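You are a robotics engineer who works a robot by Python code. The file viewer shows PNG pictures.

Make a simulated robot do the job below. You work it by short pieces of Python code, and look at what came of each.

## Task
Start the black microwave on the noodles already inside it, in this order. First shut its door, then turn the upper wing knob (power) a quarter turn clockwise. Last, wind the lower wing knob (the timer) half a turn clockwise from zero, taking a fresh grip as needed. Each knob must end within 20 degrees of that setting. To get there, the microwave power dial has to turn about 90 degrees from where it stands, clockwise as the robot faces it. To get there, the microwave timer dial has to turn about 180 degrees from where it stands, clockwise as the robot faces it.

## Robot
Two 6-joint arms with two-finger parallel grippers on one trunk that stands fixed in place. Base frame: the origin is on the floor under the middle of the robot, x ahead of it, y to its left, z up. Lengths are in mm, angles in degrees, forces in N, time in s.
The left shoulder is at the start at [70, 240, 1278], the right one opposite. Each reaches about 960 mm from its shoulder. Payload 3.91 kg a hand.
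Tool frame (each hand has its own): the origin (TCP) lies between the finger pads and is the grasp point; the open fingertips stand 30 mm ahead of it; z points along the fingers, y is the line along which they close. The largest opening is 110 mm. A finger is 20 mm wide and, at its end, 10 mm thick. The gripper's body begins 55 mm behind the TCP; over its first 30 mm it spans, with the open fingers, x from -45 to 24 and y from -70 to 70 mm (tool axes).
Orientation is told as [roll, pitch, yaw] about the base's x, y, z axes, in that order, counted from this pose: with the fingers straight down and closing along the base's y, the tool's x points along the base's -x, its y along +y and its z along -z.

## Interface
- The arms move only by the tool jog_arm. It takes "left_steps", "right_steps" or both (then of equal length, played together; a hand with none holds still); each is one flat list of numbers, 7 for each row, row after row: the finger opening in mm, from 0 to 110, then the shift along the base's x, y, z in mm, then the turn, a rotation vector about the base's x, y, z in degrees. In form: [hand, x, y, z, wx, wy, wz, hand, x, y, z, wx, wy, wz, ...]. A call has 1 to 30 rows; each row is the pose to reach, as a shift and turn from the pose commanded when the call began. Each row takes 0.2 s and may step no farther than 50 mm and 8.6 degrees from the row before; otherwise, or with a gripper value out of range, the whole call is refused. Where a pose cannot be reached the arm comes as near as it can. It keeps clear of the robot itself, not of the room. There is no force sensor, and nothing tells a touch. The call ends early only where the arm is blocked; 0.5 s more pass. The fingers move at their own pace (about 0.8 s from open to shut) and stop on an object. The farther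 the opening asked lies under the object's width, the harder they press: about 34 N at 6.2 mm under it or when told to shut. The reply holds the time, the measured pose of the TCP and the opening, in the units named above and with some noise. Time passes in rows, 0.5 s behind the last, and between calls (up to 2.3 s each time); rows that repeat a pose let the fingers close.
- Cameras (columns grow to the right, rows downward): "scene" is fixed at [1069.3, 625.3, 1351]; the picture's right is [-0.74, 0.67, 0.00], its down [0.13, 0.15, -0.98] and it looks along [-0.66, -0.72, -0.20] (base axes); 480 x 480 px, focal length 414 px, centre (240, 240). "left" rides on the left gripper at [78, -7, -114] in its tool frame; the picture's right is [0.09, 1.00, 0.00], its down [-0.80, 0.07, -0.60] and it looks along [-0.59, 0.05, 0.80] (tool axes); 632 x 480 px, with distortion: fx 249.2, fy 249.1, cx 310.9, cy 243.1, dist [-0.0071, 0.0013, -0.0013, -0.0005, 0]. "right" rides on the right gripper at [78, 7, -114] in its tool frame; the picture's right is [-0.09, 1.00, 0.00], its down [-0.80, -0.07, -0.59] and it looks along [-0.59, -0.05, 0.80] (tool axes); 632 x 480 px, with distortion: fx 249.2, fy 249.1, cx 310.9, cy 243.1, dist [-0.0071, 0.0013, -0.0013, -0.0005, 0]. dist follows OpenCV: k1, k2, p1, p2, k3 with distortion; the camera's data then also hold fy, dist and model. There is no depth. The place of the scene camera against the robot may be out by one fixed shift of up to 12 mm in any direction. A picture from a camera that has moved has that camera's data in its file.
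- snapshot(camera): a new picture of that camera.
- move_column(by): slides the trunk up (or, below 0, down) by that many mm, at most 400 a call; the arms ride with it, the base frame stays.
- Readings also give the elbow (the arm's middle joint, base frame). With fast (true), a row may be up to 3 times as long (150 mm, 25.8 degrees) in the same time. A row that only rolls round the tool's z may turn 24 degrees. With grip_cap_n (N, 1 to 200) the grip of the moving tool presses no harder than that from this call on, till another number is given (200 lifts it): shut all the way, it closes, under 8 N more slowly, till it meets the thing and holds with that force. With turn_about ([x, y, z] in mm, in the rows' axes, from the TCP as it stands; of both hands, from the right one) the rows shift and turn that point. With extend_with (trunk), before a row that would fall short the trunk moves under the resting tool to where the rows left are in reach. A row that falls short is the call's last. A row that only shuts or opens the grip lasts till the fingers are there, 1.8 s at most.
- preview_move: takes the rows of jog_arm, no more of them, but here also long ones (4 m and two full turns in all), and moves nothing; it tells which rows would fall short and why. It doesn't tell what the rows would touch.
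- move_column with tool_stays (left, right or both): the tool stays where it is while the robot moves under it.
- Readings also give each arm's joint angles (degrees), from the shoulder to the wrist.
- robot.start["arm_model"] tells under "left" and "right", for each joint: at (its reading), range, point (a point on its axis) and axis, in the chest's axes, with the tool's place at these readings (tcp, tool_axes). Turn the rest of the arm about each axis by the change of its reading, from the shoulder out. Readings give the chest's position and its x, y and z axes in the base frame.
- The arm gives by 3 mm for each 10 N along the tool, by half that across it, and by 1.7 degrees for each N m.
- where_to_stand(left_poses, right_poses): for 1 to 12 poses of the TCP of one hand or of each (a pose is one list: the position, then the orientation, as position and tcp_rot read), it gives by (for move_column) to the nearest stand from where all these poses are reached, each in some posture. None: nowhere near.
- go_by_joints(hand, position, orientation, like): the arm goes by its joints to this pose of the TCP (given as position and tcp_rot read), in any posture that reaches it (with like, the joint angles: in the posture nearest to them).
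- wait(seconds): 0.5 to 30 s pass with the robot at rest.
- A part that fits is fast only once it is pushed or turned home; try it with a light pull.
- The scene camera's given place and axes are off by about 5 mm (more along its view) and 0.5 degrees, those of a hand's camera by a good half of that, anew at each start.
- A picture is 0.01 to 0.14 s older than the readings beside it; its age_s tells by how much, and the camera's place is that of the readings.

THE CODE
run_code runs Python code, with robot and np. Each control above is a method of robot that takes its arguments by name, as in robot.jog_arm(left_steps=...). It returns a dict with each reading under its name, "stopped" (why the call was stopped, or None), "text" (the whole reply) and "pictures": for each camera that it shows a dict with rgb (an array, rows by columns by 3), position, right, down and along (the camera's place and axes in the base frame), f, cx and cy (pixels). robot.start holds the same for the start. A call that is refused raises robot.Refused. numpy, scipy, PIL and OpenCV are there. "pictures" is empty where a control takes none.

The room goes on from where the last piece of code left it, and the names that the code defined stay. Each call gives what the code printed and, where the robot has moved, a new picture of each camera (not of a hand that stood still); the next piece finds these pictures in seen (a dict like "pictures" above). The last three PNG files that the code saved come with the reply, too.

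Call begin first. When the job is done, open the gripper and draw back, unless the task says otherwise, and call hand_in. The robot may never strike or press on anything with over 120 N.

Request:
begin()

```text
The code runs in /workdir/runs/start0.
clock: 0.0
left_position: [451.3, 376.5, 1226.0]
left_tcp_rot: [0.0, 0.1, 0.0]
left_gripper_width: 109.8
left_joint angles: [-11.1, 146.5, 0.0, 119.3, 138.8, -55.2, 19.2]
left_elbow: [156.6, 467.7, 1610.8]
right_position: [458.8, -554.6, 1243.2]
right_tcp_rot: [-0.1, 0.1, -0.1]
right_gripper_width: 110.2
right_joint angles: [-3.1, 119.5, 0.0, 101.1, 118.5, -81.4, 9.7]
right_elbow: [98.6, -595.9, 1478.9]
trunk travel left (down, up): [-773.0, 167.0]
chest position: [3.1, -1.4, 1278.0]
chest axes: [[1.0, 0.0, -0.0021], [0.0, 1.0, 0.0006], [0.0021, -0.0006, 1.0]]
at 0 s; pictures: scene, right, left
```

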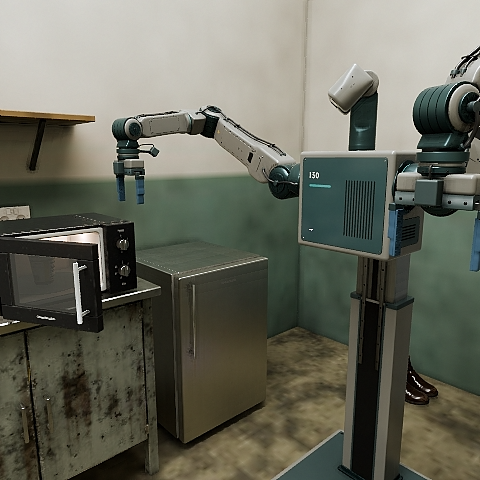

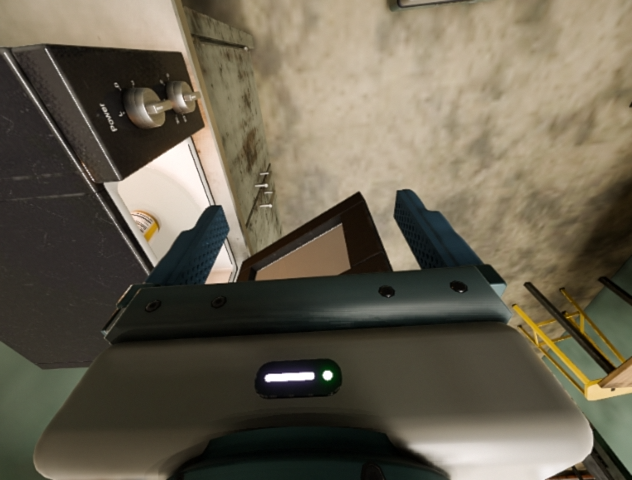

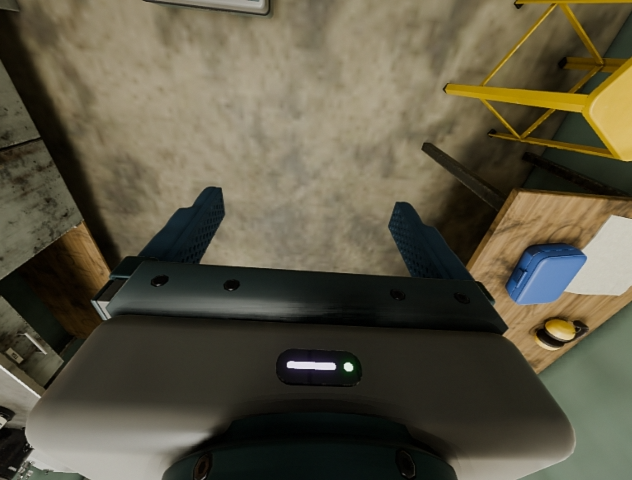

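```python
from PIL import Image
import cv2, json
s=robot.start
for k,v in s.items():
    if k not in('pictures','text'): print(k,v)
for c,p in s['pictures'].items():
    print(c,{k:v for k,v in p.items() if k!='rgb'})
def crop(p,box,sc,name,gain=1.0):
    im=Image.fromarray(np.clip(p['rgb'].astype(float)*gain,0,255).astype(np.uint8)).crop(box)
    im=im.resize((int(im.width*sc),int(im.height*sc)),Image.BICUBIC); im.save(name)
crop(s['pictures']['scene'],(0,180,200,360),5,'a.png',1.5)
crop(s['pictures']['right'],(0,0,400,320),3,'b.png',1.3)
```

```text
stopped None
clock 0.0
left_position [451.3, 376.5, 1226.0]
left_tcp_rot [0.0, 0.1, 0.0]
left_gripper_width 109.8
left_joint angles [-11.1, 146.5, 0.0, 119.3, 138.8, -55.2, 19.2]
left_elbow [156.6, 467.7, 1610.8]
right_position [458.8, -554.6, 1243.2]
right_tcp_rot [-0.1, 0.1, -0.1]
right_gripper_width 110.2
right_joint angles [-3.1, 119.5, 0.0, 101.1, 118.5, -81.4, 9.7]
right_elbow [98.6, -595.9, 1478.9]
trunk travel left (down, up) [-773.0, 167.0]
chest position [3.1, -1.4, 1278.0]
chest axes [[1.0, 0.0, -0.0021], [0.0, 1.0, 0.0006], [0.0021, -0.0006, 1.0]]
arm_model {'left': {'at': [-11.13, 146.52, 0.0, 119.35, 138.83, -55.21, 19.16], 'range': [[-66.0, 170.0], [-23.0, 147.0], [0.0, 0.0], [2.0, 144.0], [-164.0, 164.0], [-115.0, 115.0], [-172.0, 172.0]], 'point': [[67.4, 166.6, 0.7], [67.4, 240.8, 0.7], [87.0, 308.7, 101.3], [152.3, 467.2, 332.4], [254.3, 445.6, 279.4], [444.6, 379.4, 140.4], [444.8, 379.3, 85.4]], 'axis': [[0.0, -1.0, 0.0006], [0.9816, -0.0001, -0.1911], [0.0, 0.0, 0.0], [-0.1054, 0.8338, -0.542], [-0.7775, 0.2707, 0.5677], [-0.3288, -0.9444, 0.0001], [-0.0033, 0.0012, 1.0]], 'slides': [False, False, False, False, False, False, False], 'tcp': [445.2, 379.1, -49.6], 'tool_axes': [[-1.0, 0.0006, -0.0033],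 [0.0006, 1.0, -0.0012], [0.0033, -0.0012, -1.0]]}, 'right': {'at': [-3.11, 119.49, 0.0, 101.09, 118.49, -81.44, 9.75], 'range': [[-66.0, 170.0], [-23.0, 147.0], [0.0, 0.0], [2.0, 144.0], [-164.0, 164.0], [-115.0, 115.0], [-172.0, 172.0]], 'point': [[67.4, -165.0, 0.9], [67.4, -239.2, 1.0], [70.5, -346.2, 61.5], [97.9, -595.9, 201.7], [214.5, -593.7, 194.4], [453.2, -552.8, 158.7], [453.4, -552.8, 103.7]], 'axis': [[0.0, -1.0, 0.0006], [-0.9986, 0.0, 0.0522], [0.0, 0.0, 0.0], [0.0455, 0.4928, 0.8689], [0.975, 0.1673, -0.1459], [0.1693, -0.9856, 0.0012], [0.0031, -0.0007, -1.0]], 'slides': [False, False, False, False, False, False, False], 'tcp': [453.8, -552.9, -31.3], 'tool_axes': [[-1.0, 0.0, -0.0031], [0.0, 1.0, -0.0007], [0.0031, -0.0007, -1.0]]}}
scene {'position': array([1069.3,  625.3, 1351. ]), 'right': array([-0.7386,  0.6741,  0.    ]), 'down': array([ 0.1329,  0.1456, -0.9804]), 'along': array([-0.6609, -0.7241, -0.1972]), 'f': 413.9, 'cx': 240.0, 'cy': 240.0, 'age_s': 0.114}
right {'position': array([ 381.2, -548.1, 1357.1]), 'right': array([ 8.750e-02,  9.961e-01, -2.000e-04]), 'down': array([ 0.8014, -0.0702,  0.594 ]), 'along': array([ 0.5917, -0.0521, -0.8044]), 'f': 249.2, 'cx': 310.9, 'cy': 243.1, 'fy': 249.1, 'dist': array([-0.0071,  0.0013, -0.0013, -0.0005,  0.    ]), 'model': 'radial', 'age_s': 0.114}
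left {'position': array([ 371.5,  372. , 1340.2]), 'right': array([-0.0861,  0.9963,  0.0013]), 'down': array([0.8018, 0.0685, 0.5937]), 'along': array([ 0.5914,  0.0521, -0.8047]), 'f': 249.2, 'cx': 310.9, 'cy': 243.1, 'fy': 249.1, 'dist': array([-0.0071,  0.0013, -0.0013, -0.0005,  0.    ]), 'model': 'radial', 'age_s': 0.11}
at 0 s; pictures: a.png, b.png
```

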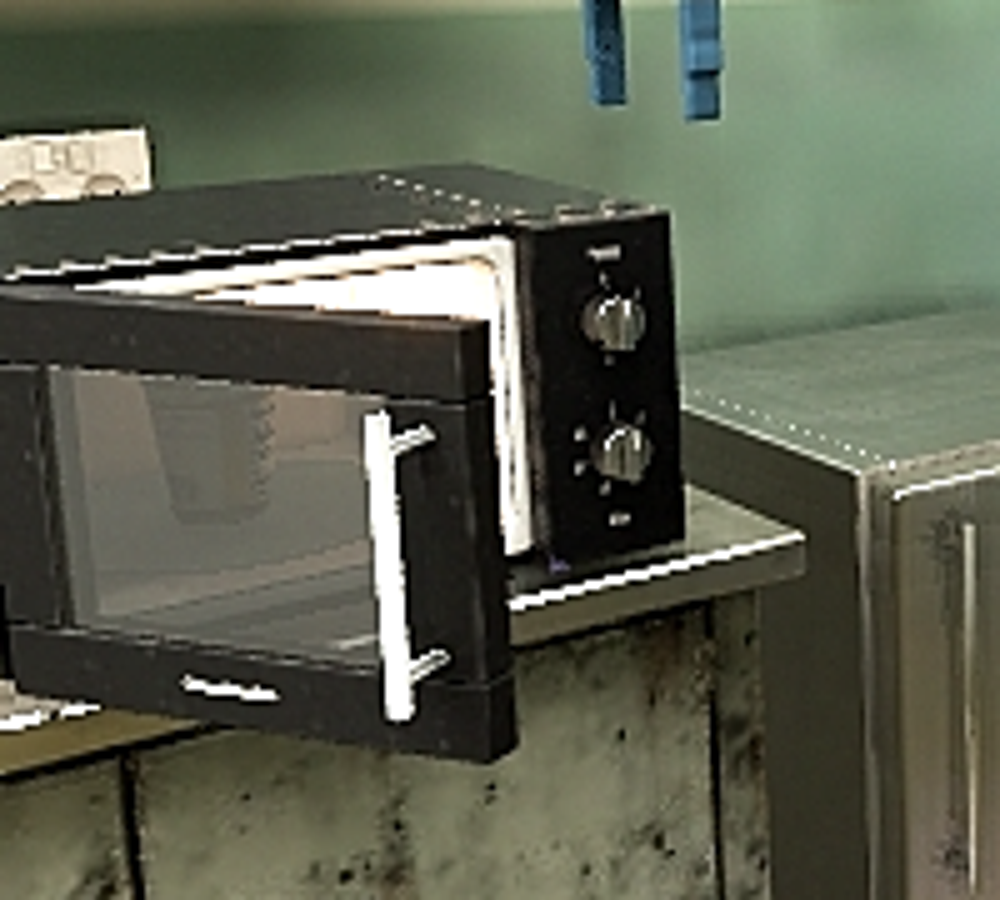

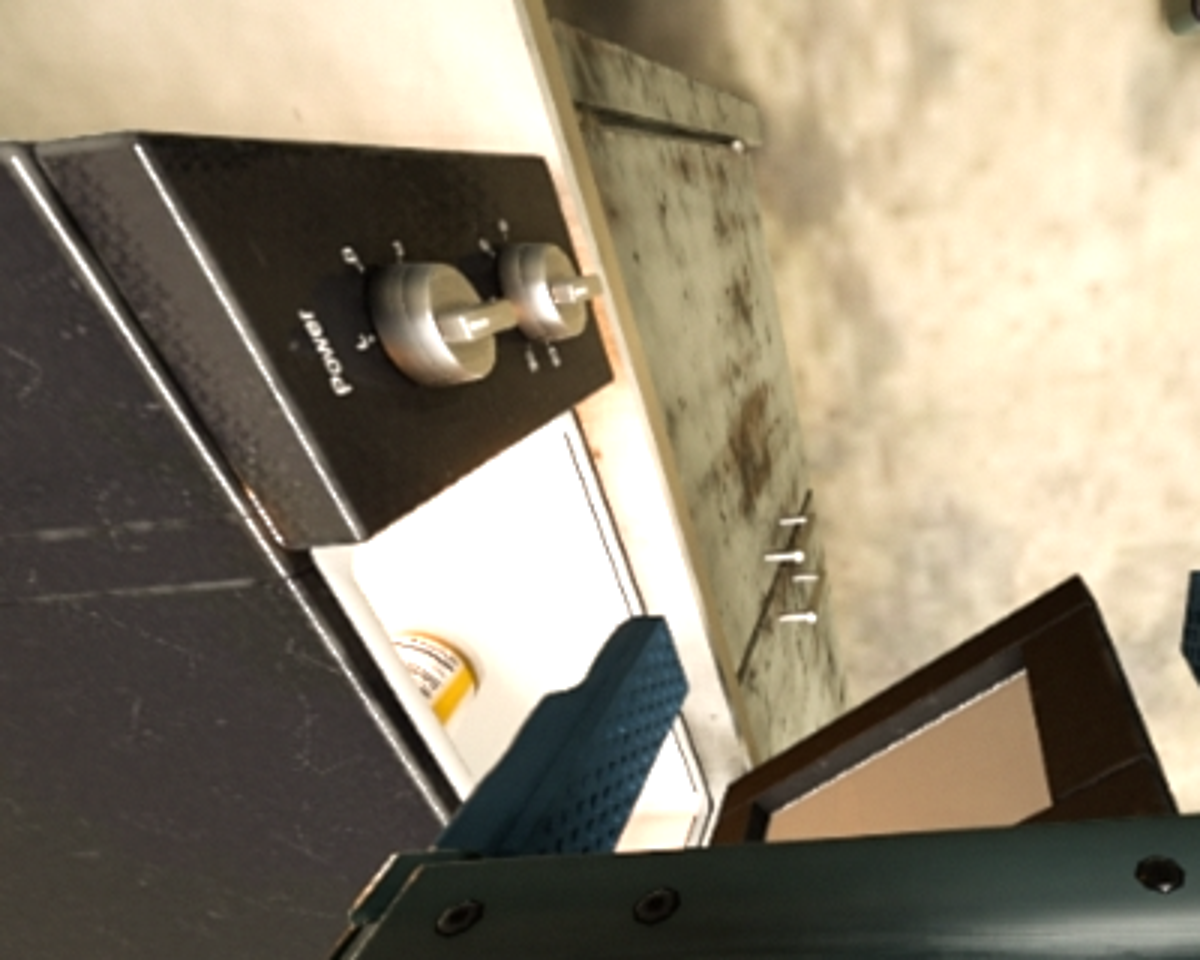

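```python
from scipy.spatial.transform import Rotation as Rot
def ray(p,u,v):
    fx=p['f'];fy=p.get('fy',fx)
    if 'dist' in p:
        K=np.array([[fx,0,p['cx']],[0,fy,p['cy']],[0,0,1]])
        x,y=cv2.undistortPoints(np.array([[[u,v]]],float),K,np.array(p['dist'],float))[0,0]
    else: x,y=(u-p['cx'])/fx,(v-p['cy'])/fy
    d=np.array(p['along'])+x*np.array(p['right'])+y*np.array(p['down'])
    return np.array(p['position'],float),d/np.linalg.norm(d)
def proj(p,X):
    X=np.atleast_2d(np.array(X,float))-p['position']
    c=np.stack([X@p['right'],X@p['down'],X@p['along']],1)
    fx=p['f'];fy=p.get('fy',fx)
    K=np.array([[fx,0,p['cx']],[0,fy,p['cy']],[0,0,1]])
    return cv2.projectPoints(c,np.zeros(3),np.zeros(3),K,np.array(p.get('dist',np.zeros(5)),float))[0][:,0]
def tri(obs):
    A=np.zeros((3,3));b=np.zeros(3);rs=[]
    for p,u,v in obs:
        o,d=ray(p,u,v);M=np.eye(3)-np.outer(d,d);A+=M;b+=M@o;rs.append((o,M))
    X=np.linalg.solve(A,b)
    return X.round(1),[round(float(np.linalg.norm(M@(X-o))),1) for o,M in rs]
def hit(p,u,v,n,c):
    o,d=ray(p,u,v);n=np.array(n,float);return (o+d*(c-o@n)/(d@n)).round(1)
S0=s['pictures']['scene'];R0=s['pictures']['right']
def sc(x,y): return (S0,x/5,180+y/5)
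def rr(x,y): return (R0,x/3,y/3)
for n,a,b in [('pwr',(618,322),(470,322)),('tim',(626,453),(560,292)),('panel TR',(668,212),(135,135)),('panel BR',(685,538),(543,157)),('panel TL',(533,226),(365,540)),('panel BL',(555,565),(613,378)),('door bottom in',(515,748),(1078,575))]:
    print(n,tri([sc(*a),rr(*b)]))
```

```text
pwr (array([ 406.2, -720. , 1046.2]), [3.1, 3.1])
tim (array([ 405.1, -725.4,  948.5]), [4.9, 4.9])
panel TR (array([ 351.3, -744.8, 1117. ]), [4.4, 4.4])
panel BR (array([ 350.4, -747.2,  866.5]), [4.9, 4.9])
panel TL (array([ 456.8, -740.3, 1120.3]), [4.9, 4.9])
panel BL (array([ 456.1, -744.5,  870.9]), [5.5, 5.5])
door bottom in (array([ 612.2, -463.8,  866.1]), [3.9, 3.9])
at 0 s; pictures: none, as the robot has not moved
```

```python
R_0=np.diag([-1.,1,-1])
def rpy2R(r): return Rot.from_euler('xyz',r,degrees=True).as_matrix()@R_0
def R2rpy(R): return Rot.from_matrix(R@R_0.T).as_euler('xyz',degrees=True)
def rv(v): return Rot.from_rotvec(np.array(v,float),degrees=True).as_matrix()
cmd={'p':np.array(s['right_position'],float),'R':rpy2R(s['right_tcp_rot']),'g':110}
last={}
def rows_for(wps,step=30,astep=6):
    rows=[];p0,R0_=cmd['p'],cmd['R'];pp,Rp=p0,R0_
    for p,R,g in wps:
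        p=np.array(p,float);w=Rot.from_matrix(R@Rp.T).as_rotvec(degrees=True)
        n=max(1,int(np.ceil(max(np.linalg.norm(p-pp)/step,np.linalg.norm(w)/astep)-1e-6)))
        for i in range(1,n+1):
            pi=pp+(p-pp)*i/n;Ri=rv(w*i/n)@Rp
            rows.append((pi,Ri,g))
        pp,Rp=p,R
    return rows
def flat(rows):
    o=[]
    for p,R,g in rows: o+=[float(g)]+list(map(float,p-cmd['p']))+list(map(float,Rot.from_matrix(R@cmd['R'].T).as_rotvec(degrees=True)))
    return o
def show(r):
    print('stop:',r['stopped'],'| pos',r['right_position'],'rot',r['right_tcp_rot'],'w',r['right_gripper_width'],'q',r['right_joint angles'],'elb',r['right_elbow'],'t',r['clock'])
def go(wps,step=30,astep=6,**kw):
    global last
    rows=rows_for(wps,step,astep)
    while rows:
        ch,rows=rows[:30],rows[30:]
        r=robot.jog_arm(right_steps=flat(ch),**kw);last=r
        cmd['p'],cmd['R'],cmd['g']=ch[-1]
        show(r)
        if r['stopped']:
            print(r['text']);cmd['p']=np.array(r['right_position'],float);cmd['R']=rpy2R(r['right_tcp_rot']);break
    return r
def prev(wps,step=200,astep=30):
    r=robot.preview_move(right_steps=flat(rows_for(wps,step,astep)));print(r['text']);return r
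Rd=rpy2R([0,0,-90])
prev([([560,-380,1300],Rd,110)])
```

```text
right hand would fall short: row 2, 3 (row 2: joint 2 at its end (1 is at the shoulder); short by 8.0 mm and 3.0 degrees; no clear posture reaches the last pose from here; it does with the tool turned by [30.0, 0.0, 0.0] degrees about the base axes; with extend_with the robot looks for a place from which the rows are in reach)
at 0 s; pictures: scene
```

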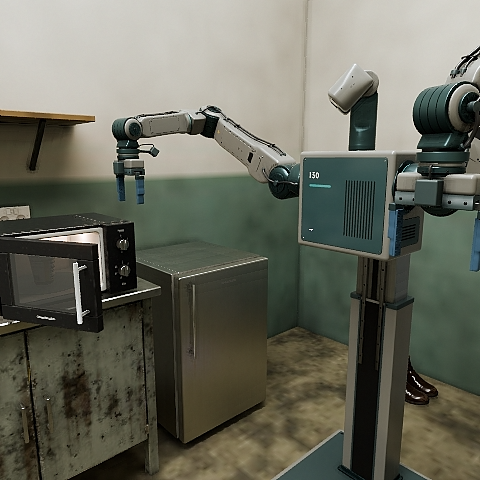

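```python
from scipy.optimize import least_squares
AM=s['arm_model']['right']
chest=np.array(s['chest position']);CA=np.array(s['chest axes']).T
idx=[0,1,3,4,5,6]
lo=np.array([AM['range'][i][0] for i in idx]);hi=np.array([AM['range'][i][1] for i in idx])
def fk(q,dz=0,pts=False):
    R=np.eye(3);t=np.zeros(3);P=[]
    for qi,i in zip(q,idx):
        a=np.array(AM['axis'][i]);a=a/np.linalg.norm(a);pt=np.array(AM['point'][i])
        P.append(chest+[0,0,dz]+CA@(R@pt+t))
        Ri=rv(a*(qi-AM['at'][i]));t=t+R@(pt-Ri@pt);R=R@Ri
    p=chest+[0,0,dz]+CA@(R@np.array(AM['tcp'])+t);Rt=CA@R@np.array(AM['tool_axes']).T
    return (p,Rt,np.array(P)) if pts else (p,Rt)
q0=np.array([s['right_joint angles'][i] for i in idx])
print(fk(q0))
def ik(p,R,qs,dz=0):
    def f(q):
        a,b=fk(q,dz);return np.r_[a-p,300*Rot.from_matrix(b@R.T).as_rotvec()]
    r=least_squares(f,np.clip(qs,lo+.1,hi-.1),bounds=(lo,hi));return r.x,np.linalg.norm(r.fun)
def ikall(p,R,dz=0,n=14):
    rng=np.random.default_rng(0);out=[]
    for k in range(n):
        q,e=ik(np.array(p,float),R,q0 if k==0 else rng.uniform(lo,hi),dz)
        if e<1 and not any(np.abs(q-o).max()<2 for o in out): out.append(q)
    return out
Rk=np.array([[0,0,1.],[-1,0,0],[0,-1,0]]).T
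print('Rk',R2rpy(Rk))
for dz in (0,-150,-300):
  for nm,p,R in [('pwr',[406,-715,1046],Rk),('tim',[406,-715,948],Rk),('look',[406,-600,1046],Rk),('door0',[700,-450,1110],Rd),('door1',[520,-730,1110],Rd)]:
    print(dz,nm,[(q.round(0).tolist(),fk(q,dz,True)[2][2].round(0).tolist()) for q in ikall(p,R,dz,8)])
```

```text
(array([ 456.94157923, -554.17274858, 1245.50736104]), array([[-1.00000498e+00, -1.00963313e-03,  1.74743103e-03],
       [-1.00616788e-03,  9.99999916e-01,  2.25166297e-05],
       [-1.74745272e-03,  2.07545414e-05, -1.00000591e+00]]))
solution.py:74: UserWarning: Gimbal lock detected. Setting third angle to zero since it is not possible to uniquely determine all angles.
Rk [-90.  90.   0.]
0 pwr [([-59.0, 121.0, 106.0, 32.0, -104.0, -23.0], [260.0, -593.0, 1369.0]), ([-59.0, 121.0, 106.0, -148.0, 104.0, 157.0], [261.0, -593.0, 1369.0]), ([-10.0, 59.0, 106.0, 148.0, 104.0, 92.0], [53.0, -593.0, 1069.0])]
0 tim [([-8.0, 46.0, 95.0, 136.0, 94.0, 95.0], [48.0, -534.0, 992.0])]
0 look [([-65.0, 141.0, 116.0, 54.0, -106.0, -4.0], [368.0, -500.0, 1393.0]), ([-4.0, 39.0, 116.0, 126.0, 106.0, 73.0], [68.0, -500.0, 960.0])]
0 door0 []
0 door1 [([-38.0, 121.0, 67.0, 132.0, -66.0, 68.0], [214.0, -593.0, 1433.0]), ([-38.0, 121.0, 67.0, -48.0, 66.0, -112.0], [214.0, -593.0, 1433.0])]
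-150 pwr []
-150 tim [([-45.0, 111.0, 110.0, 22.0, -109.0, -37.0], [189.0, -623.0, 1219.0]), ([-45.0, 111.0, 110.0, -158.0, 109.0, 143.0], [189.0, -623.0, 1219.0]), ([-12.0, 69.0, 110.0, 158.0, 109.0, 94.0], [61.0, -623.0, 980.0])]
-150 look []
-150 door0 []
-150 door1 [([-27.0, 126.0, 60.0, 133.0, -82.0, 66.0], [198.0, -572.0, 1335.0]), ([-27.0, 126.0, 60.0, -47.0, 82.0, -114.0], [198.0, -572.0, 1335.0])]
-300 pwr []
-300 tim []
-300 look []
-300 door0 []
-300 door1 [([-29.0, 136.0, 40.0, 142.0, -100.0, 57.0], [232.0, -527.0, 1224.0]), ([-29.0, 136.0, 40.0, -38.0, 100.0, -123.0], [232.0, -527.0, 1224.0])]
at 0 s; pictures: none, as the robot has not moved
```

```python
import warnings;warnings.filterwarnings('ignore')
def frame(z,x):
    z=np.array(z,float);z/=np.linalg.norm(z);x=np.array(x,float);x-=z*(x@z);x/=np.linalg.norm(x);return np.array([x,np.cross(z,x),z]).T
for dz in (0,80,160):
  for nm,p,R in [('pwr',[406,-715,1046],Rk),('tim',[406,-715,948],Rk),('look',[406,-600,1046],Rk),('look2',[406,-620,948],Rk),
     ('door0',[700,-450,1100],Rd),('door0 t',[700,-450,1100],frame([0,-.5,-.87],[0,1,0])),('door0 t2',[700,-450,1100],frame([0.5,-.3,-.87],[0,1,0])),('door0 h',[700,-450,1090],Rk),('door1 h',[540,-720,1090],Rk),
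     ('lookd',[560,-380,1250],frame([0.3,-.5,-.87],[0,1,0]))]:
    print(dz,nm,[(q.round(0).tolist(),fk(q,dz,True)[2][2].round(0).tolist()) for q in ikall(p,R,dz,8) if abs(q[3])<140 or q[1]>90])
```

```text
0 pwr [([-59.0, 121.0, 106.0, 32.0, -104.0, -23.0], [260.0, -593.0, 1369.0]), ([-59.0, 121.0, 106.0, -148.0, 104.0, 157.0], [261.0, -593.0, 1369.0])]
0 tim [([-8.0, 46.0, 95.0, 136.0, 94.0, 95.0], [48.0, -534.0, 992.0])]
0 look [([-65.0, 141.0, 116.0, 54.0, -106.0, -4.0], [368.0, -500.0, 1393.0]), ([-4.0, 39.0, 116.0, 126.0, 106.0, 73.0], [68.0, -500.0, 960.0])]
0 look2 [([-7.0, 33.0, 104.0, 123.0, 98.0, 86.0], [48.0, -467.0, 937.0])]
0 door0 []
0 door0 t []
0 door0 t2 []
0 door0 h [([41.0, 2.0, 69.0, 92.0, 89.0, 70.0], [356.0, -255.0, 984.0])]
0 door1 h [([-63.0, 139.0, 88.0, 49.0, -89.0, -28.0], [357.0, -509.0, 1400.0]), ([-63.0, 139.0, 88.0, -131.0, 89.0, 152.0], [357.0, -508.0, 1400.0]), ([20.0, 41.0, 88.0, 131.0, 89.0, 72.0], [194.0, -508.0, 993.0])]
0 lookd []
80 pwr [([-9.0, 48.0, 97.0, 138.0, 95.0, 94.0], [48.0, -544.0, 1084.0])]
80 tim [([-6.0, 37.0, 84.0, -53.0, -86.0, -79.0], [57.0, -488.0, 1032.0]), ([-6.0, 37.0, 84.0, 127.0, 86.0, 101.0], [57.0, -488.0, 1032.0])]
80 look [([-7.0, 32.0, 108.0, 121.0, 99.0, 82.0], [50.0, -457.0, 1011.0])]
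80 look2 [([-7.0, 27.0, 92.0, -63.0, -91.0, -85.0], [48.0, -428.0, 994.0]), ([-7.0, 27.0, 92.0, 117.0, 91.0, 95.0], [49.0, -428.0, 994.0])]
80 door0 []
80 door0 t []
80 door0 t2 []
80 door0 h [([39.0, 2.0, 61.0, 92.0, 89.0, 81.0], [342.0, -254.0, 1051.0])]
80 door1 h [([17.0, 36.0, 81.0, 126.0, 84.0, 81.0], [185.0, -484.0, 1048.0])]
80 lookd []
160 pwr [([-7.0, 39.0, 86.0, -51.0, -88.0, -81.0], [54.0, -498.0, 1120.0]), ([-7.0, 39.0, 86.0, 129.0, 88.0, 99.0], [54.0, -498.0, 1120.0])]
160 tim [([-1.0, 31.0, 69.0, -61.0, -79.0, -70.0], [81.0, -449.0, 1085.0]), ([-1.0, 31.0, 69.0, 119.0, 79.0, 110.0], [82.0, -449.0, 1085.0])]
160 look [([-7.0, 26.0, 97.0, 116.0, 93.0, 91.0], [46.0, -419.0, 1070.0])]
160 look2 [([-4.0, 22.0, 78.0, -68.0, -86.0, -75.0], [65.0, -395.0, 1058.0]), ([-4.0, 22.0, 78.0, 112.0, 86.0, 105.0], [65.0, -395.0, 1058.0])]
160 door0 []
160 door0 t []
160 door0 t2 []
160 door0 h [([39.0, 2.0, 48.0, 91.0, 89.0, 93.0], [342.0, -253.0, 1131.0])]
160 door1 h [([16.0, 32.0, 70.0, 120.0, 80.0, 90.0], [188.0, -457.0, 1110.0])]
160 lookd []
at 0 s; pictures: none, as the robot has not moved
```

```python
dz=120
def Rp(pitch,yaw=0,roll=0): return rv([0,0,yaw])@rv([pitch,0,0])@Rk@rv([0,0,roll])
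print(Rp(20)[:,2])
for p,R in [([520,-380,1330],Rp(20)),([560,-330,1280],Rp(20))]:
  for qs in ([20,10,90,-80,-90,-90],[20,10,90,100,90,90]):
    q1,e=ik(np.array(p,float),R,np.array(qs,float),dz);print(p,q1.round(0),round(e,1),R2rpy(R))
    for a in np.linspace(0,1,7):
        pp,RR,P=fk(q0+(q1-q0)*a,dz,True);print('   ',pp.round(0),RR[:,2].round(2),P[2].round(0),P[4].round(0))
```

```text
[ 0.         -0.93969262 -0.34202014]
[520, -380, 1330] [  37.   -8.  115.  -88. -104. -151.] 0.0 [ 0. 70. 90.]
    [ 457. -554. 1366.] [ 0.  0. -1.] [ 101. -597. 1599.] [ 457. -554. 1556.]
    [ 473. -625. 1289.] [ 0.17 -0.22 -0.96] [  87. -646. 1459.] [ 441. -583. 1472.]
    [ 516. -646. 1233.] [ 0.35 -0.43 -0.83] [ 107. -640. 1311.] [ 450. -564. 1392.]
    [ 562. -622. 1214.] [ 0.46 -0.62 -0.64] [ 157. -579. 1184.] [ 476. -504. 1336.]
    [ 587. -563. 1232.] [ 0.43 -0.79 -0.44] [ 225. -472. 1097.] [ 506. -413. 1316.]
    [ 574. -479. 1275.] [ 0.26 -0.91 -0.33] [ 291. -334. 1065.] [ 525. -307. 1338.]
    [ 520. -380. 1330.] [ 0.   -0.94 -0.34] [ 332. -183. 1088.] [ 520. -201. 1395.]
[520, -380, 1330] [ 37.  -8. 115.  92. 104.  29.] 0.0 [ 0. 70. 90.]
    [ 457. -554. 1366.] [ 0.  0. -1.] [ 101. -597. 1599.] [ 457. -554. 1556.]
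    [ 554. -517. 1334.] [ 0.59  0.35 -0.73] [  87. -646. 1459.] [ 441. -583. 1472.]
    [ 622. -484. 1380.] [ 0.9   0.42 -0.06] [ 107. -640. 1311.] [ 450. -564. 1392.]
    [ 631. -485. 1443.] [0.82 0.1  0.56] [ 157. -579. 1184.] [ 476. -504. 1335.]
    [ 597. -502. 1457.] [ 0.48 -0.47  0.74] [ 225. -472. 1097.] [ 506. -413. 1316.]
    [ 554. -483. 1404.] [ 0.15 -0.92  0.35] [ 291. -334. 1065.] [ 525. -307. 1338.]
    [ 520. -380. 1330.] [ 0.   -0.94 -0.34] [ 332. -183. 1088.] [ 520. -201. 1395.]
[560, -330, 1280] [  35.  -15.  105.  -92. -101. -139.] 0.0 [ 0. 70. 90.]
    [ 457. -554. 1366.] [ 0.  0. -1.] [ 101. -597. 1599.] [ 457. -554. 1556.]
    [ 476. -634. 1280.] [ 0.17 -0.21 -0.96] [  88. -647. 1450.] [ 444. -594. 1463.]
    [ 518. -659. 1207.] [ 0.32 -0.42 -0.85] [ 108. -636. 1294.] [ 457. -579. 1368.]
    [ 566. -630. 1165.] [ 0.4  -0.61 -0.68] [ 158. -564. 1161.] [ 489. -514. 1295.]
    [ 599. -557. 1164.] [ 0.37 -0.77 -0.52] [ 223. -443. 1076.] [ 529. -410. 1262.]
    [ 600. -451. 1204.] [ 0.22 -0.89 -0.4 ] [ 281. -291. 1050.] [ 558. -282. 1280.]
    [ 560. -330. 1280.] [ 0.   -0.94 -0.34] [ 311. -131. 1085.] [ 560. -151. 1345.]
[560, -330, 1280] [ 35. -15. 105.  88. 101.  41.] 0.0 [ 0. 70. 90.]
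    [ 457. -554. 1366.] [ 0.  0. -1.] [ 101. -597. 1599.] [ 457. -554. 1556.]
    [ 557. -529. 1325.] [ 0.59  0.34 -0.73] [  88. -647. 1450.] [ 444. -594. 1463.]
    [ 631. -506. 1351.] [ 0.92  0.39 -0.09] [ 108. -636. 1294.] [ 457. -579. 1368.]
    [ 654. -506. 1390.] [0.87 0.04 0.5 ] [ 158. -564. 1161.] [ 489. -514. 1295.]
    [ 635. -507. 1387.] [ 0.56 -0.51  0.65] [ 223. -443. 1076.] [ 529. -410. 1262.]
    [ 601. -459. 1335.] [ 0.22 -0.93  0.29] [ 281. -291. 1050.] [ 559. -282. 1280.]
    [ 560. -330. 1280.] [ 0.   -0.94 -0.34] [ 311. -131. 1085.] [ 560. -151. 1345.]
at 0 s; pictures: none, as the robot has not moved
```

```python
dz=150
p,R=np.array([490,-470,1320.]),Rp(20)
q1,e=ik(p,R,np.array([20,10,90,-80,-90,-90.]),dz);print(q1.round(0),e)
for a in np.linspace(0,1,9):
    pp,RR,P=fk(q0+(q1-q0)*a,dz,True);print('   ',pp.round(0),RR[:,2].round(2),P[2].round(0),P[4].round(0))
r=robot.move_column(by=150);show(r);print(r['chest position'])
like=[q1[0],q1[1],0,q1[2],q1[3],q1[4],q1[5]]
try:
    r=robot.go_by_joints(hand='right',position=p.tolist(),orientation=R2rpy(R).tolist(),like=[float(x) for x in like]);show(r);print(r['text'])
    cmd['p'],cmd['R']=p,R
except robot.Refused as e: print('refused',e)
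```

```text
[  30.   12.  119.  -69. -113. -146.] 3.333538110050821e-11
    [ 457. -554. 1396.] [ 0.  0. -1.] [ 101. -597. 1629.] [ 457. -554. 1586.]
    [ 458. -606. 1344.] [ 0.08 -0.17 -0.98] [  89. -635. 1542.] [ 444. -573. 1531.]
    [ 474. -637. 1301.] [ 0.18 -0.34 -0.92] [  89. -650. 1449.] [ 440. -572. 1476.]
    [ 499. -647. 1272.] [ 0.29 -0.5  -0.82] [ 103. -643. 1355.] [ 444. -553. 1428.]
    [ 523. -638. 1260.] [ 0.36 -0.63 -0.68] [ 129. -614. 1268.] [ 454. -517. 1390.]
    [ 539. -614. 1265.] [ 0.38 -0.76 -0.53] [ 164. -564. 1194.] [ 467. -470. 1366.]
    [ 540. -576. 1280.] [ 0.32 -0.86 -0.41] [ 206. -497. 1138.] [ 480. -414. 1357.]
    [ 523. -528. 1300.] [ 0.18 -0.92 -0.34] [ 248. -415. 1102.] [ 488. -353. 1364.]
    [ 490. -470. 1320.] [ 0.   -0.94 -0.34] [ 286. -324. 1089.] [ 490. -291. 1385.]
stop: None | pos [459.8, -554.1, 1392.1] rot [0.0, 0.1, -0.1] w 110.2 q [-3.1, 119.8, 0.0, 100.9, 118.8, -81.5, 9.6] elb [102.8, -595.4, 1627.9] t 2.5
[3.5, -1.2, 1424.8]
refused it found no way there; nothing moved
at 3 s; pictures: scene, right, left
```

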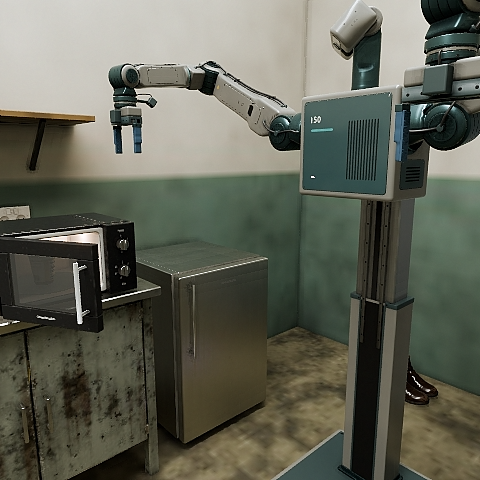

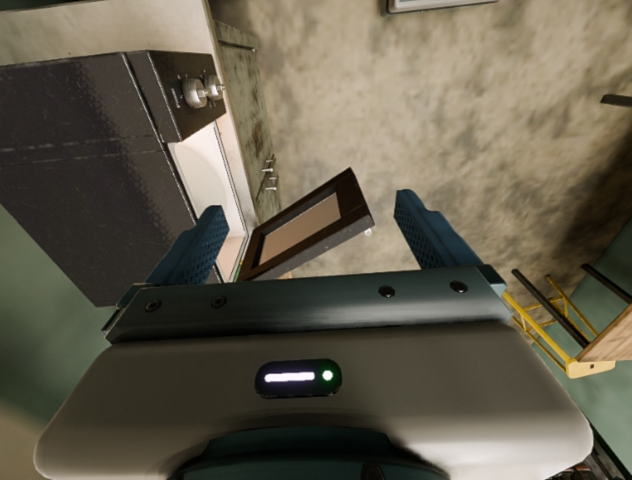

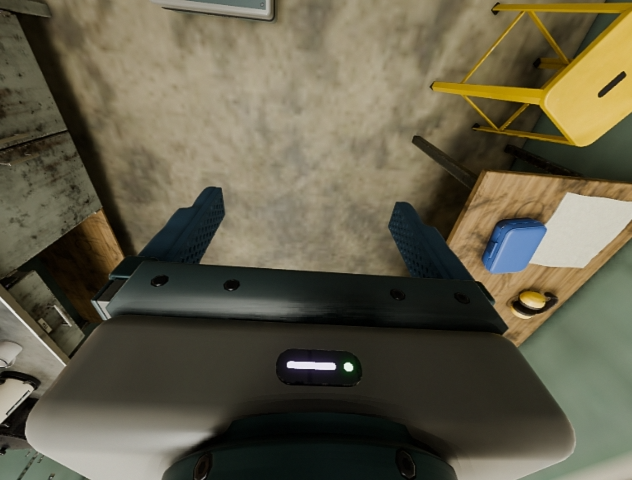

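```python
R1=seen['right'];S1=seen['scene']
dz=147
for p,R in [([560,-540,1280.],Rp(20)),([580,-500,1290.],Rp(10)),([560,-560,1270.],Rp(25))]:
    p=np.array(p)
    q1,e=ik(p,R,np.array([20,10,90,-80,-90,-90.]),dz)
    path=np.array([fk(q0+(q1-q0)*a,dz)[0] for a in np.linspace(0,1,21)])
    print(p,q1.round(0),round(e,2),'minz',path[:,2].min().round(0),'miny',path[:,1].min().round(0))
crop(R1,(120,20,420,300),3.5,'a.png',1.3)
```

```text
[ 560. -540. 1280.] [  32.   20.  103.  -55. -108. -131.] 0.0 minz 1248.0 miny -690.0
[ 580. -500. 1290.] [  32.   11.  100.  -71.  -99. -132.] 0.0 minz 1235.0 miny -696.0
[ 560. -560. 1270.] [  32.   25.  102.  -46. -111. -128.] 0.0 minz 1249.0 miny -693.0
at 3 s; pictures: a.png
```

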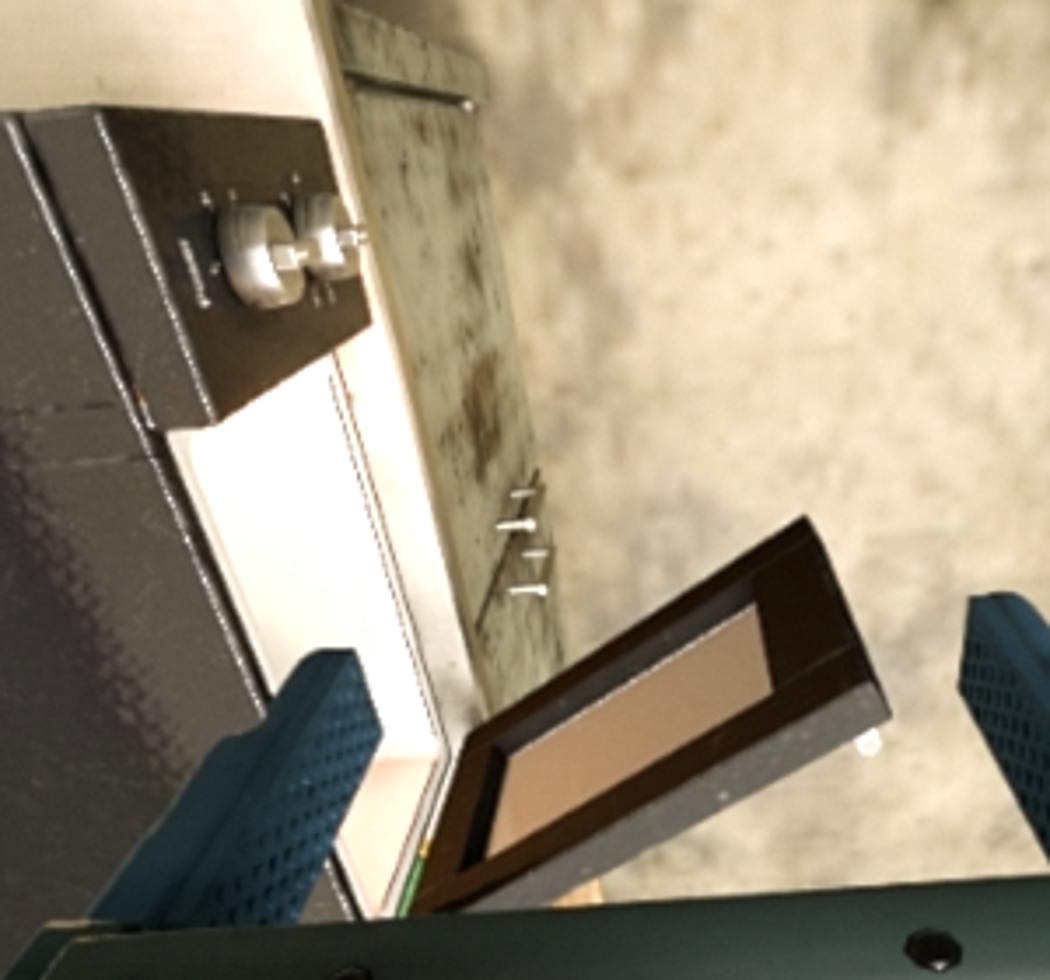

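```python
def r1(x,y): return (R1,120+x/3.5,20+y/3.5)
print('door bot in',tri([r1(805,516),rr(1078,575)]))
print('TL',tri([r1(215,424),rr(365,540)]),'TR',tri([r1(97,107),rr(135,135)]))
for nm,a in [('top in end',(875,680)),('top out end',(891,717)),('top out mid',(570,895)),('top in mid',(470,895)),('TL',(215,424)),('TLback',(150,430)),('TR',(97,107))]:
    print(nm,hit(*r1(*a),[0,0,1],1120))
p,R=np.array([560,-540,1280.]),Rp(20)
q1,e=ik(p,R,np.array([20,10,90,-80,-90,-90.]),dz)
like=[q1[0],q1[1],0,q1[2],q1[3],q1[4],q1[5]]
try:
    r=robot.go_by_joints(hand='right',position=p.tolist(),orientation=R2rpy(R).tolist(),like=[float(x) for x in like]);show(r);print(r['text'])
    cmd['p'],cmd['R']=p,R
except robot.Refused as e: print('refused',e)
```

```text
door bot in (array([ 618.5, -464.9,  861.1]), [0.3, 0.3])
TL (array([ 463.2, -750.4, 1113.5]), [0.2, 0.2]) TR (array([ 354.7, -748.2, 1116.8]), [0.0, 0.0])
top in end [ 611.5 -462.4 1120. ]
top out end [ 634.6 -452.9 1120. ]
top out mid [ 746.4 -639.9 1120. ]
top in mid [ 741.  -700.7 1120. ]
TL [ 461.7 -747.1 1120. ]
TLback [ 461.6 -775.7 1120. ]
TR [ 354.9 -746.5 1120. ]
refused it found no way there; nothing moved
at 3 s; pictures: scene
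```

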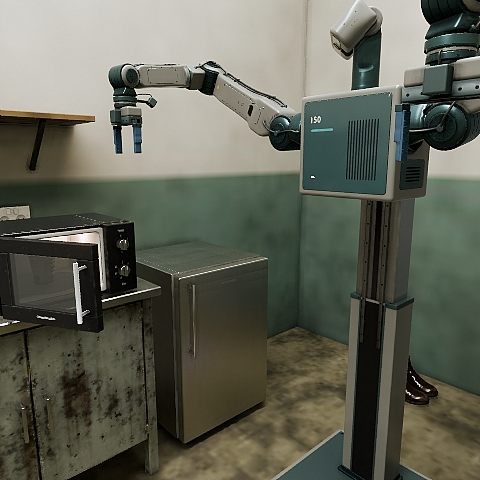

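```python
cmd['p']=np.array(r['right_position'],float);cmd['R']=rpy2R(r['right_tcp_rot'])
print(cmd['p'])
print(robot.where_to_stand(right_poses=[p.tolist()+R2rpy(R).tolist()])['text'])
print(robot.where_to_stand(right_poses=[[406,-715,1046]+R2rpy(Rk).tolist(),[406,-715,948]+R2rpy(Rk).tolist()])['text'])
prev([(p,R,110)])
wps=[(*fk(q0+(q1-q0)*a,dz),110) for a in np.linspace(0,1,21)[1:]]
prev(wps)
```

```text
[ 459.8 -554.1 1392.1]
by: 0.0
by: -100.0
right hand would fall short: row 3, 4 (row 3: joint 2 at its end (1 is at the shoulder); short by 39.0 mm and 27.0 degrees; another posture of the arm reaches the last pose; with extend_with the robot looks for a place from which the rows are in reach)
right hand would fall short: row 6 (row 6: the arm can't take that pose from this posture; short by 11.0 mm and 4.0 degrees; another posture of the arm reaches the last pose; with extend_with the robot looks for a place from which the rows are in reach)
at 3 s; pictures: scene
```

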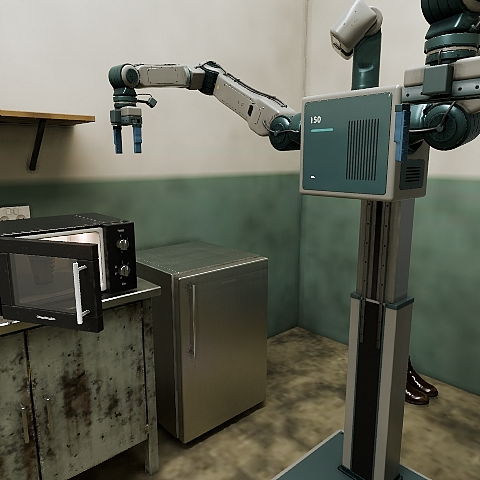

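```python
def qnow(r): return np.array([r['right_joint angles'][i] for i in idx])
def devi(path):
    a,b=path[0],path[-1];d=(b-a)/np.linalg.norm(b-a);t=np.clip((path-a)@d,0,np.linalg.norm(b-a));return np.linalg.norm(path-a-np.outer(t,d),axis=1).max()
cands=[]
for p in ([600,-560,1280.],[620,-600,1280.],[600,-620,1300.],[560,-600,1270.]):
  for pit in (0,15,30):
    for yaw in (20,35):
        R=Rp(pit,yaw);q1,e=ik(np.array(p),R,np.array([20,20,90,-60,-90,-110.]),dz)
        path=np.array([fk(q0+(q1-q0)*a,dz)[0] for a in np.linspace(0,1,21)])
        if e<1: cands.append((p,R,q1,p[2]-path[:,2].min(),devi(path)));print(p,pit,yaw,q1.round(0),'sink',round(p[2]-path[:,2].min()),'dev',round(devi(path)),'miny',path[:,1].min().round())
```

```text
[600, -560, 1280.0] 0 20 [  22.   24.  104.  -55.  -79. -126.] sink 37 dev 136 miny -685.0
[600, -560, 1280.0] 0 35 [  16.   33.  110.  -40.  -71. -125.] sink 36 dev 112 miny -656.0
[600, -560, 1280.0] 15 20 [  27.   26.  106.  -40.  -92. -132.] sink 32 dev 125 miny -671.0
[600, -560, 1280.0] 15 35 [  21.   35.  112.  -23.  -85. -132.] sink 30 dev 102 miny -642.0
[600, -560, 1280.0] 30 20 [  32.   29.  105.  -26. -104. -134.] sink 24 dev 121 miny -665.0
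[600, -560, 1280.0] 30 35 [  27.   37.  110.   -9.  -97. -135.] sink 21 dev 99 miny -638.0
[620, -600, 1280.0] 0 20 [  25.   28.   98.  -51.  -77. -123.] sink 26 dev 129 miny -711.0
[620, -600, 1280.0] 0 35 [  18.   37.  104.  -37.  -68. -122.] sink 23 dev 102 miny -681.0
[620, -600, 1280.0] 15 20 [  29.   30.   99.  -36.  -88. -129.] sink 23 dev 118 miny -695.0
[620, -600, 1280.0] 15 35 [  23.   39.  105.  -20.  -80. -130.] sink 20 dev 94 miny -665.0
[620, -600, 1280.0] 30 20 [  34.   33.   98.  -22. -100. -132.] sink 17 dev 115 miny -688.0
[620, -600, 1280.0] 30 35 [  29.   40.  103.   -6.  -92. -134.] sink 13 dev 92 miny -661.0
[600, -620, 1300.0] 0 20 [  23.   34.  101.  -46.  -79. -123.] sink 28 dev 104 miny -706.0
[600, -620, 1300.0] 0 35 [  16.   44.  107.  -31.  -71. -119.] sink 26 dev 84 miny -680.0
[600, -620, 1300.0] 15 20 [  28.   36.  102.  -31.  -91. -129.] sink 24 dev 98 miny -692.0
[600, -620, 1300.0] 15 35 [  21.   46.  108.  -14.  -82. -127.] sink 21 dev 78 miny -665.0
[600, -620, 1300.0] 30 20 [  34.   38.  100.  -17. -102. -131.] sink 16 dev 98 miny -687.0
[600, -620, 1300.0] 30 35 [  27.   47.  105.    1.  -93. -132.] sink 13 dev 77 miny -660.0
[560, -600, 1270.0] 0 20 [  15.   35.  108.  -47.  -83. -120.] sink 25 dev 91 miny -684.0
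[560, -600, 1270.0] 0 35 [   7.   45.  113.  -33.  -74. -114.] sink 24 dev 73 miny -662.0
[560, -600, 1270.0] 15 20 [  20.   37.  110.  -30.  -94. -125.] sink 18 dev 83 miny -669.0
[560, -600, 1270.0] 15 35 [  12.   49.  115.  -14.  -85. -120.] sink 18 dev 67 miny -645.0
[560, -600, 1270.0] 30 20 [  25.   41.  109.  -14. -105. -126.] sink 10 dev 83 miny -661.0
[560, -600, 1270.0] 30 35 [  18.   52.  113.    3.  -94. -123.] sink 9 dev 65 miny -637.0
at 3 s; pictures: none, as the robot has not moved
```

```python
def byj(p,R,q1):
    global last
    like=[q1[0],q1[1],0,q1[2],q1[3],q1[4],q1[5]]
    try:
        r=robot.go_by_joints(hand='right',position=[float(x) for x in p],orientation=R2rpy(R).tolist(),like=[float(x) for x in like]);show(r);print(r['text'])
        cmd['p'],cmd['R']=np.array(p,float),R;last=r;return True
    except robot.Refused as e: print('refused',e);return False
for i in (15,14,13,21,23):
    p,R,q1,_,_=cands[i];print(p,q1.round())
    if byj(p,R,q1): break
```

```text
[600, -620, 1300.0] [  21.   46.  108.  -14.  -82. -127.]
stop: None | pos [599.1, -620.3, 1299.7] rot [-0.3, 75.0, 124.7] w 110.2 q [-40.8, 133.6, 0.0, 108.2, 27.0, -70.0, -39.8] elb [270.2, -537.3, 1626.2] t 6.1
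clock: 6.1
left_position: [449.4, 378.0, 1376.2]
left_tcp_rot: [0.0, 0.1, 0.0]
left_gripper_width: 109.8
left_joint angles: [-10.8, 146.6, 0.0, 119.4, 139.0, -55.5, 19.1]
left_elbow: [155.1, 465.6, 1756.3]
right_position: [599.1, -620.3, 1299.7]
right_tcp_rot: [-0.3, 75.0, 124.7]
right_gripper_width: 110.2
right_joint angles: [-40.8, 133.6, 0.0, 108.2, 27.0, -70.0, -39.8]
right_elbow: [270.2, -537.3, 1626.2]
trunk travel left (down, up): [-923.0, 17.0]
chest position: [3.6, -0.8, 1424.8]
chest axes: [[1.0, 0.0, -0.0023], [0.0, 1.0, 0.0005], [0.0023, -0.0005, 1.0]]
at 6 s; pictures: scene, right
```

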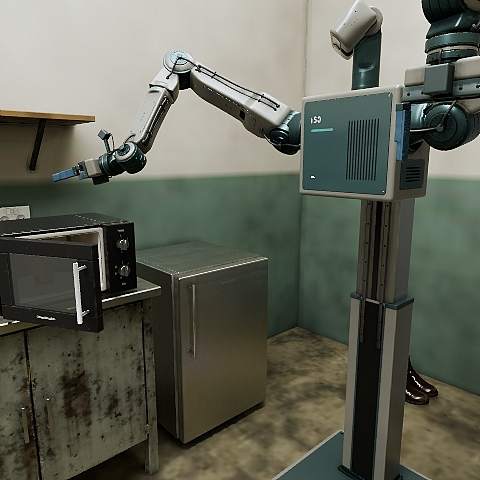

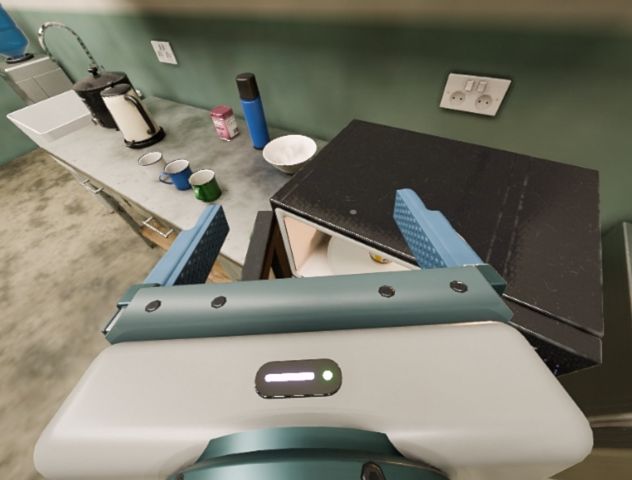

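```python
R2=seen['right']
def wts(*ps): return robot.where_to_stand(right_poses=[list(map(float,p))+R2rpy(R).tolist() for p,R in ps])['text']
for nm,p,R in [('pwr',[406,-715,1046],Rk),('tim',[406,-715,948],Rk),('pwr90',[406,-715,1046],Rp(0,0,90)),('tim90',[406,-715,948],Rp(0,0,90)),('tim180',[406,-715,948],Rp(0,0,180)),('tim-90',[406,-715,948],Rp(0,0,-90)),('door0',[700,-450,1090],Rk),('door1',[540,-720,1090],Rk),('low',[600,-620,1100],Rp(15,35))]:
    print(nm,wts((p,R)))
print(fk(qnow(last),147))
```

```text
pwr by: 0.0
tim by: -100.0
pwr90 by: 0.0
tim90 by: -100.0
tim180 by: -100.0
tim-90 by: -100.0
door0 by: -300.0
door1 by: -100.0
low by: 0.0
(array([ 596.85307504, -620.39804347, 1301.46384709]), array([[ 0.14462098, -0.82098612,  0.55233511],
       [-0.21310084, -0.57094218, -0.79285616],
       [ 0.96627483, -0.00303732, -0.25752305]]))
at 6 s; pictures: scene
```

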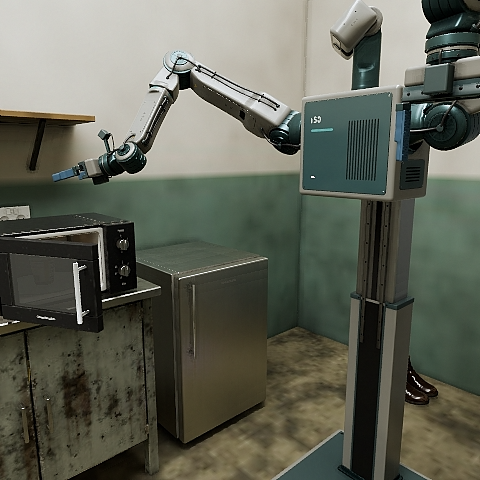

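```python
for q1_ in (-10,15,40):
    o=[]
    for q2_ in (0,15,30,45,60):
        p,R=fk([q1_,q2_,85,-60,-80,-90],147)
        up=[q for q in ikall(p,R,147,6) if q[1]>90]
        o.append((q2_,wts((p,R)),bool(up)))
    print(q1_,o)
```

```text
-10 [(0, 'by: 0.0', False), (15, 'by: 0.0', False), (30, 'by: 0.0', False), (45, 'by: 0.0', False), (60, 'by: 0.0', False)]
15 [(0, 'by: 0.0', False), (15, 'by: 0.0', False), (30, 'by: 0.0', False), (45, 'by: 0.0', False), (60, 'by: 0.0', True)]
40 [(0, 'by: 0.0', False), (15, 'by: 0.0', False), (30, 'by: 0.0', False), (45, 'by: 0.0', True), (60, 'by: 0.0', True)]
at 6 s; pictures: scene
```

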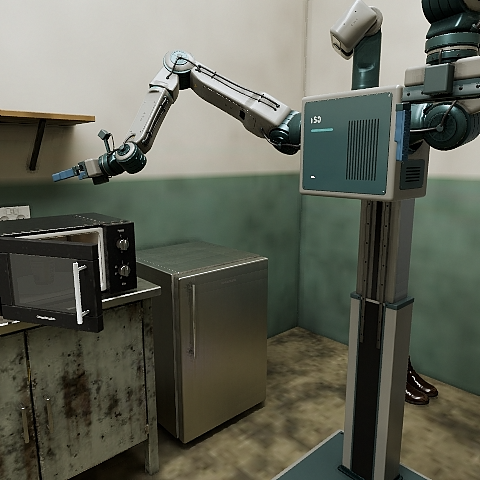

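```python
qa=qnow(last)
def showpath(qa,qb,dz,n=5):
    for a in np.linspace(0,1,n):
        pp,RR,P=fk(qa+(qb-qa)*a,dz,True);print('   ',(qa+(qb-qa)*a).round(0),pp.round(0),RR[:,2].round(2),'elb',P[2].round(0),'wr',P[4].round(0))
showpath(qa,cands[15][2],147)
print()
showpath(np.array([-20,108,110,10,-65,-70.]),np.array([0,65,110,-10,-68,-100.]),147)
```

```text
[-41. 134. 108.  27. -70. -40.] [ 597. -620. 1301.] [ 0.55 -0.79 -0.26] elb [ 270. -537. 1627.] wr [ 492. -470. 1350.]
    [-25. 112. 108.  17. -73. -62.] [ 553. -693. 1333.] [ 0.52 -0.83 -0.21] elb [ 153. -622. 1554.] wr [ 454. -536. 1374.]
    [-10.  90. 108.   7. -76. -83.] [ 528. -719. 1321.] [ 0.5  -0.84 -0.21] elb [  90. -651. 1420.] wr [ 433. -559. 1360.]
    [   5.   68.  108.   -4.  -79. -105.] [ 545. -694. 1298.] [ 0.51 -0.83 -0.23] elb [ 105. -620. 1273.] wr [ 449. -536. 1341.]
    [  21.   46.  108.  -14.  -82. -127.] [ 600. -620. 1300.] [ 0.55 -0.79 -0.26] elb [ 191. -534. 1166.] wr [ 495. -470. 1349.]

    [-20. 108. 110.  10. -65. -70.] [ 576. -666. 1356.] [ 0.68 -0.71 -0.18] elb [ 133. -630. 1538.] wr [ 446. -531. 1390.]
    [-15.  97. 110.   5. -66. -78.] [ 562. -680. 1336.] [ 0.68 -0.72 -0.17] elb [ 103. -647. 1471.] wr [ 433. -544. 1369.]
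    [-10.  86. 110.   0. -66. -85.] [ 554. -683. 1313.] [ 0.67 -0.72 -0.16] elb [  86. -650. 1398.] wr [ 427. -546. 1344.]
    [ -5.  76. 110.  -5. -67. -92.] [ 554. -675. 1288.] [ 0.67 -0.73 -0.16] elb [  82. -638. 1323.] wr [ 428. -537. 1319.]
    [   0.   65.  110.  -10.  -68. -100.] [ 562. -656. 1266.] [ 0.66 -0.73 -0.16] elb [  90. -612. 1252.] wr [ 436. -518. 1297.]
at 6 s; pictures: none, as the robot has not moved
```

```python
p,R,q1,_,_=cands[15]
byj(p,R,q1)
```

```text
stop: None | pos [599.5, -620.0, 1299.7] rot [-0.2, 75.0, 124.7] w 110.2 q [-40.8, 133.7, 0.0, 108.2, 27.0, -70.0, -39.8] elb [270.2, -537.3, 1626.2] t 6.4
clock: 6.4
left_position: [451.2, 377.5, 1375.4]
left_tcp_rot: [0.0, 0.1, 0.0]
left_gripper_width: 109.8
left_joint angles: [-10.8, 146.6, 0.0, 119.4, 139.0, -55.5, 19.1]
left_elbow: [155.1, 465.6, 1756.3]
right_position: [599.5, -620.0, 1299.7]
right_tcp_rot: [-0.2, 75.0, 124.7]
right_gripper_width: 110.2
right_joint angles: [-40.8, 133.7, 0.0, 108.2, 27.0, -70.0, -39.8]
right_elbow: [270.2, -537.3, 1626.2]
trunk travel left (down, up): [-923.0, 17.0]
chest position: [3.5, -1.3, 1425.6]
chest axes: [[1.0, 0.0, -0.0027], [0.0, 1.0, 0.0003], [0.0027, -0.0003, 1.0]]
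at 6 s; pictures: scene
```

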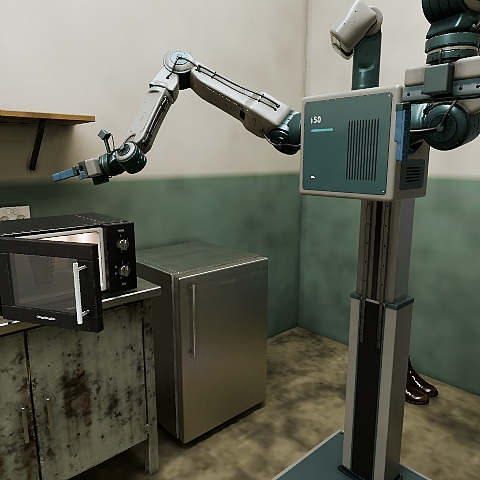

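```python
qa=qnow(last)
qb=np.array([25,15,100,-60,-80,-125.])
showpath(qa,qb,147,7)
def pv(wps):
    rows=[(np.array(p),R,110) for p,R in wps]
    return robot.preview_move(right_steps=flat(rows))['text']
for n in (29,20,14):
    for pull in (0,4):
        wps=[]
        for a in np.linspace(0,1,n+1)[1:]:
            p,R=fk(qa+(qb-qa)*a,147);wps.append((p+[2,pull,-2],R))
        print(n,pull,pv(wps))
```

```text
[-41. 134. 108.  27. -70. -40.] [ 597. -620. 1302.] [ 0.55 -0.79 -0.26] elb [ 271. -537. 1627.] wr [ 492. -469. 1351.]
    [-30. 114. 107.  12. -72. -54.] [ 564. -692. 1324.] [ 0.56 -0.81 -0.17] elb [ 171. -615. 1560.] wr [ 457. -538. 1356.]
    [-19.  94. 105.  -2. -73. -68.] [ 532. -733. 1312.] [ 0.53 -0.84 -0.08] elb [  99. -649. 1447.] wr [ 431. -573. 1328.]
    [ -8.  74. 104. -16. -75. -82.] [ 519. -736. 1278.] [ 0.48 -0.88 -0.03] elb [  75. -635. 1313.] wr [ 428. -570. 1283.]
    [  3.  55. 103. -31. -77. -97.] [ 534. -699. 1241.] [ 0.41 -0.91 -0.01] elb [ 103. -575. 1189.] wr [ 456. -526. 1243.]
    [  14.   35.  101.  -46.  -78. -111.] [ 575. -623. 1224.] [ 0.35 -0.93 -0.04] elb [ 172. -474. 1104.] wr [ 507. -445. 1231.]
    [  25.   15.  100.  -60.  -80. -125.] [ 625. -515. 1247.] [ 0.32 -0.94 -0.09] elb [ 256. -347. 1075.] wr [ 563. -336. 1264.]
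29 0 right hand would fall short: row 25, 26, 27, 28, 29 (row 25: joint 2 at its end (1 is at the shoulder); short by 11.0 mm and 0.0 degrees; another posture of the arm reaches the last pose; with extend_with the robot looks for a place from which the rows are in reach)
29 4 right hand would fall short: row 25, 26, 27, 28, 29 (row 25: joint 2 at its end (1 is at the shoulder); short by 14.0 mm and 1.0 degrees; another posture of the arm reaches the last pose; with extend_with the robot looks for a place from which the rows are in reach)
20 0 right hand would fall short: row 17, 18, 19, 20 (row 17: joint 2 at its end (1 is at the shoulder); short by 5.0 mm and 0.0 degrees; another posture of the arm reaches the last pose; with extend_with the robot looks for a place from which the rows are in reach)
20 4 right hand would fall short: row 17, 18, 19, 20 (row 17: joint 2 at its end (1 is at the shoulder); short by 8.0 mm and 0.0 degrees; another posture of the arm reaches the last pose; with extend_with the robot looks for a place from which the rows are in reach)
14 0 right hand would fall short: row 12, 13, 14 (row 12: joint 2 at its end (1 is at the shoulder); short by 8.0 mm and 0.0 degrees; another posture of the arm reaches the last pose; with extend_with the robot looks for a place from which the rows are in reach)
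14 4 right hand would fall short: row 12, 13, 14 (row 12: joint 2 at its end (1 is at the shoulder); short by 11.0 mm and 0.0 degrees; another posture of the arm reaches the last pose; with extend_with the robot looks for a place from which the rows are in reach)
at 6 s; pictures: scene
```

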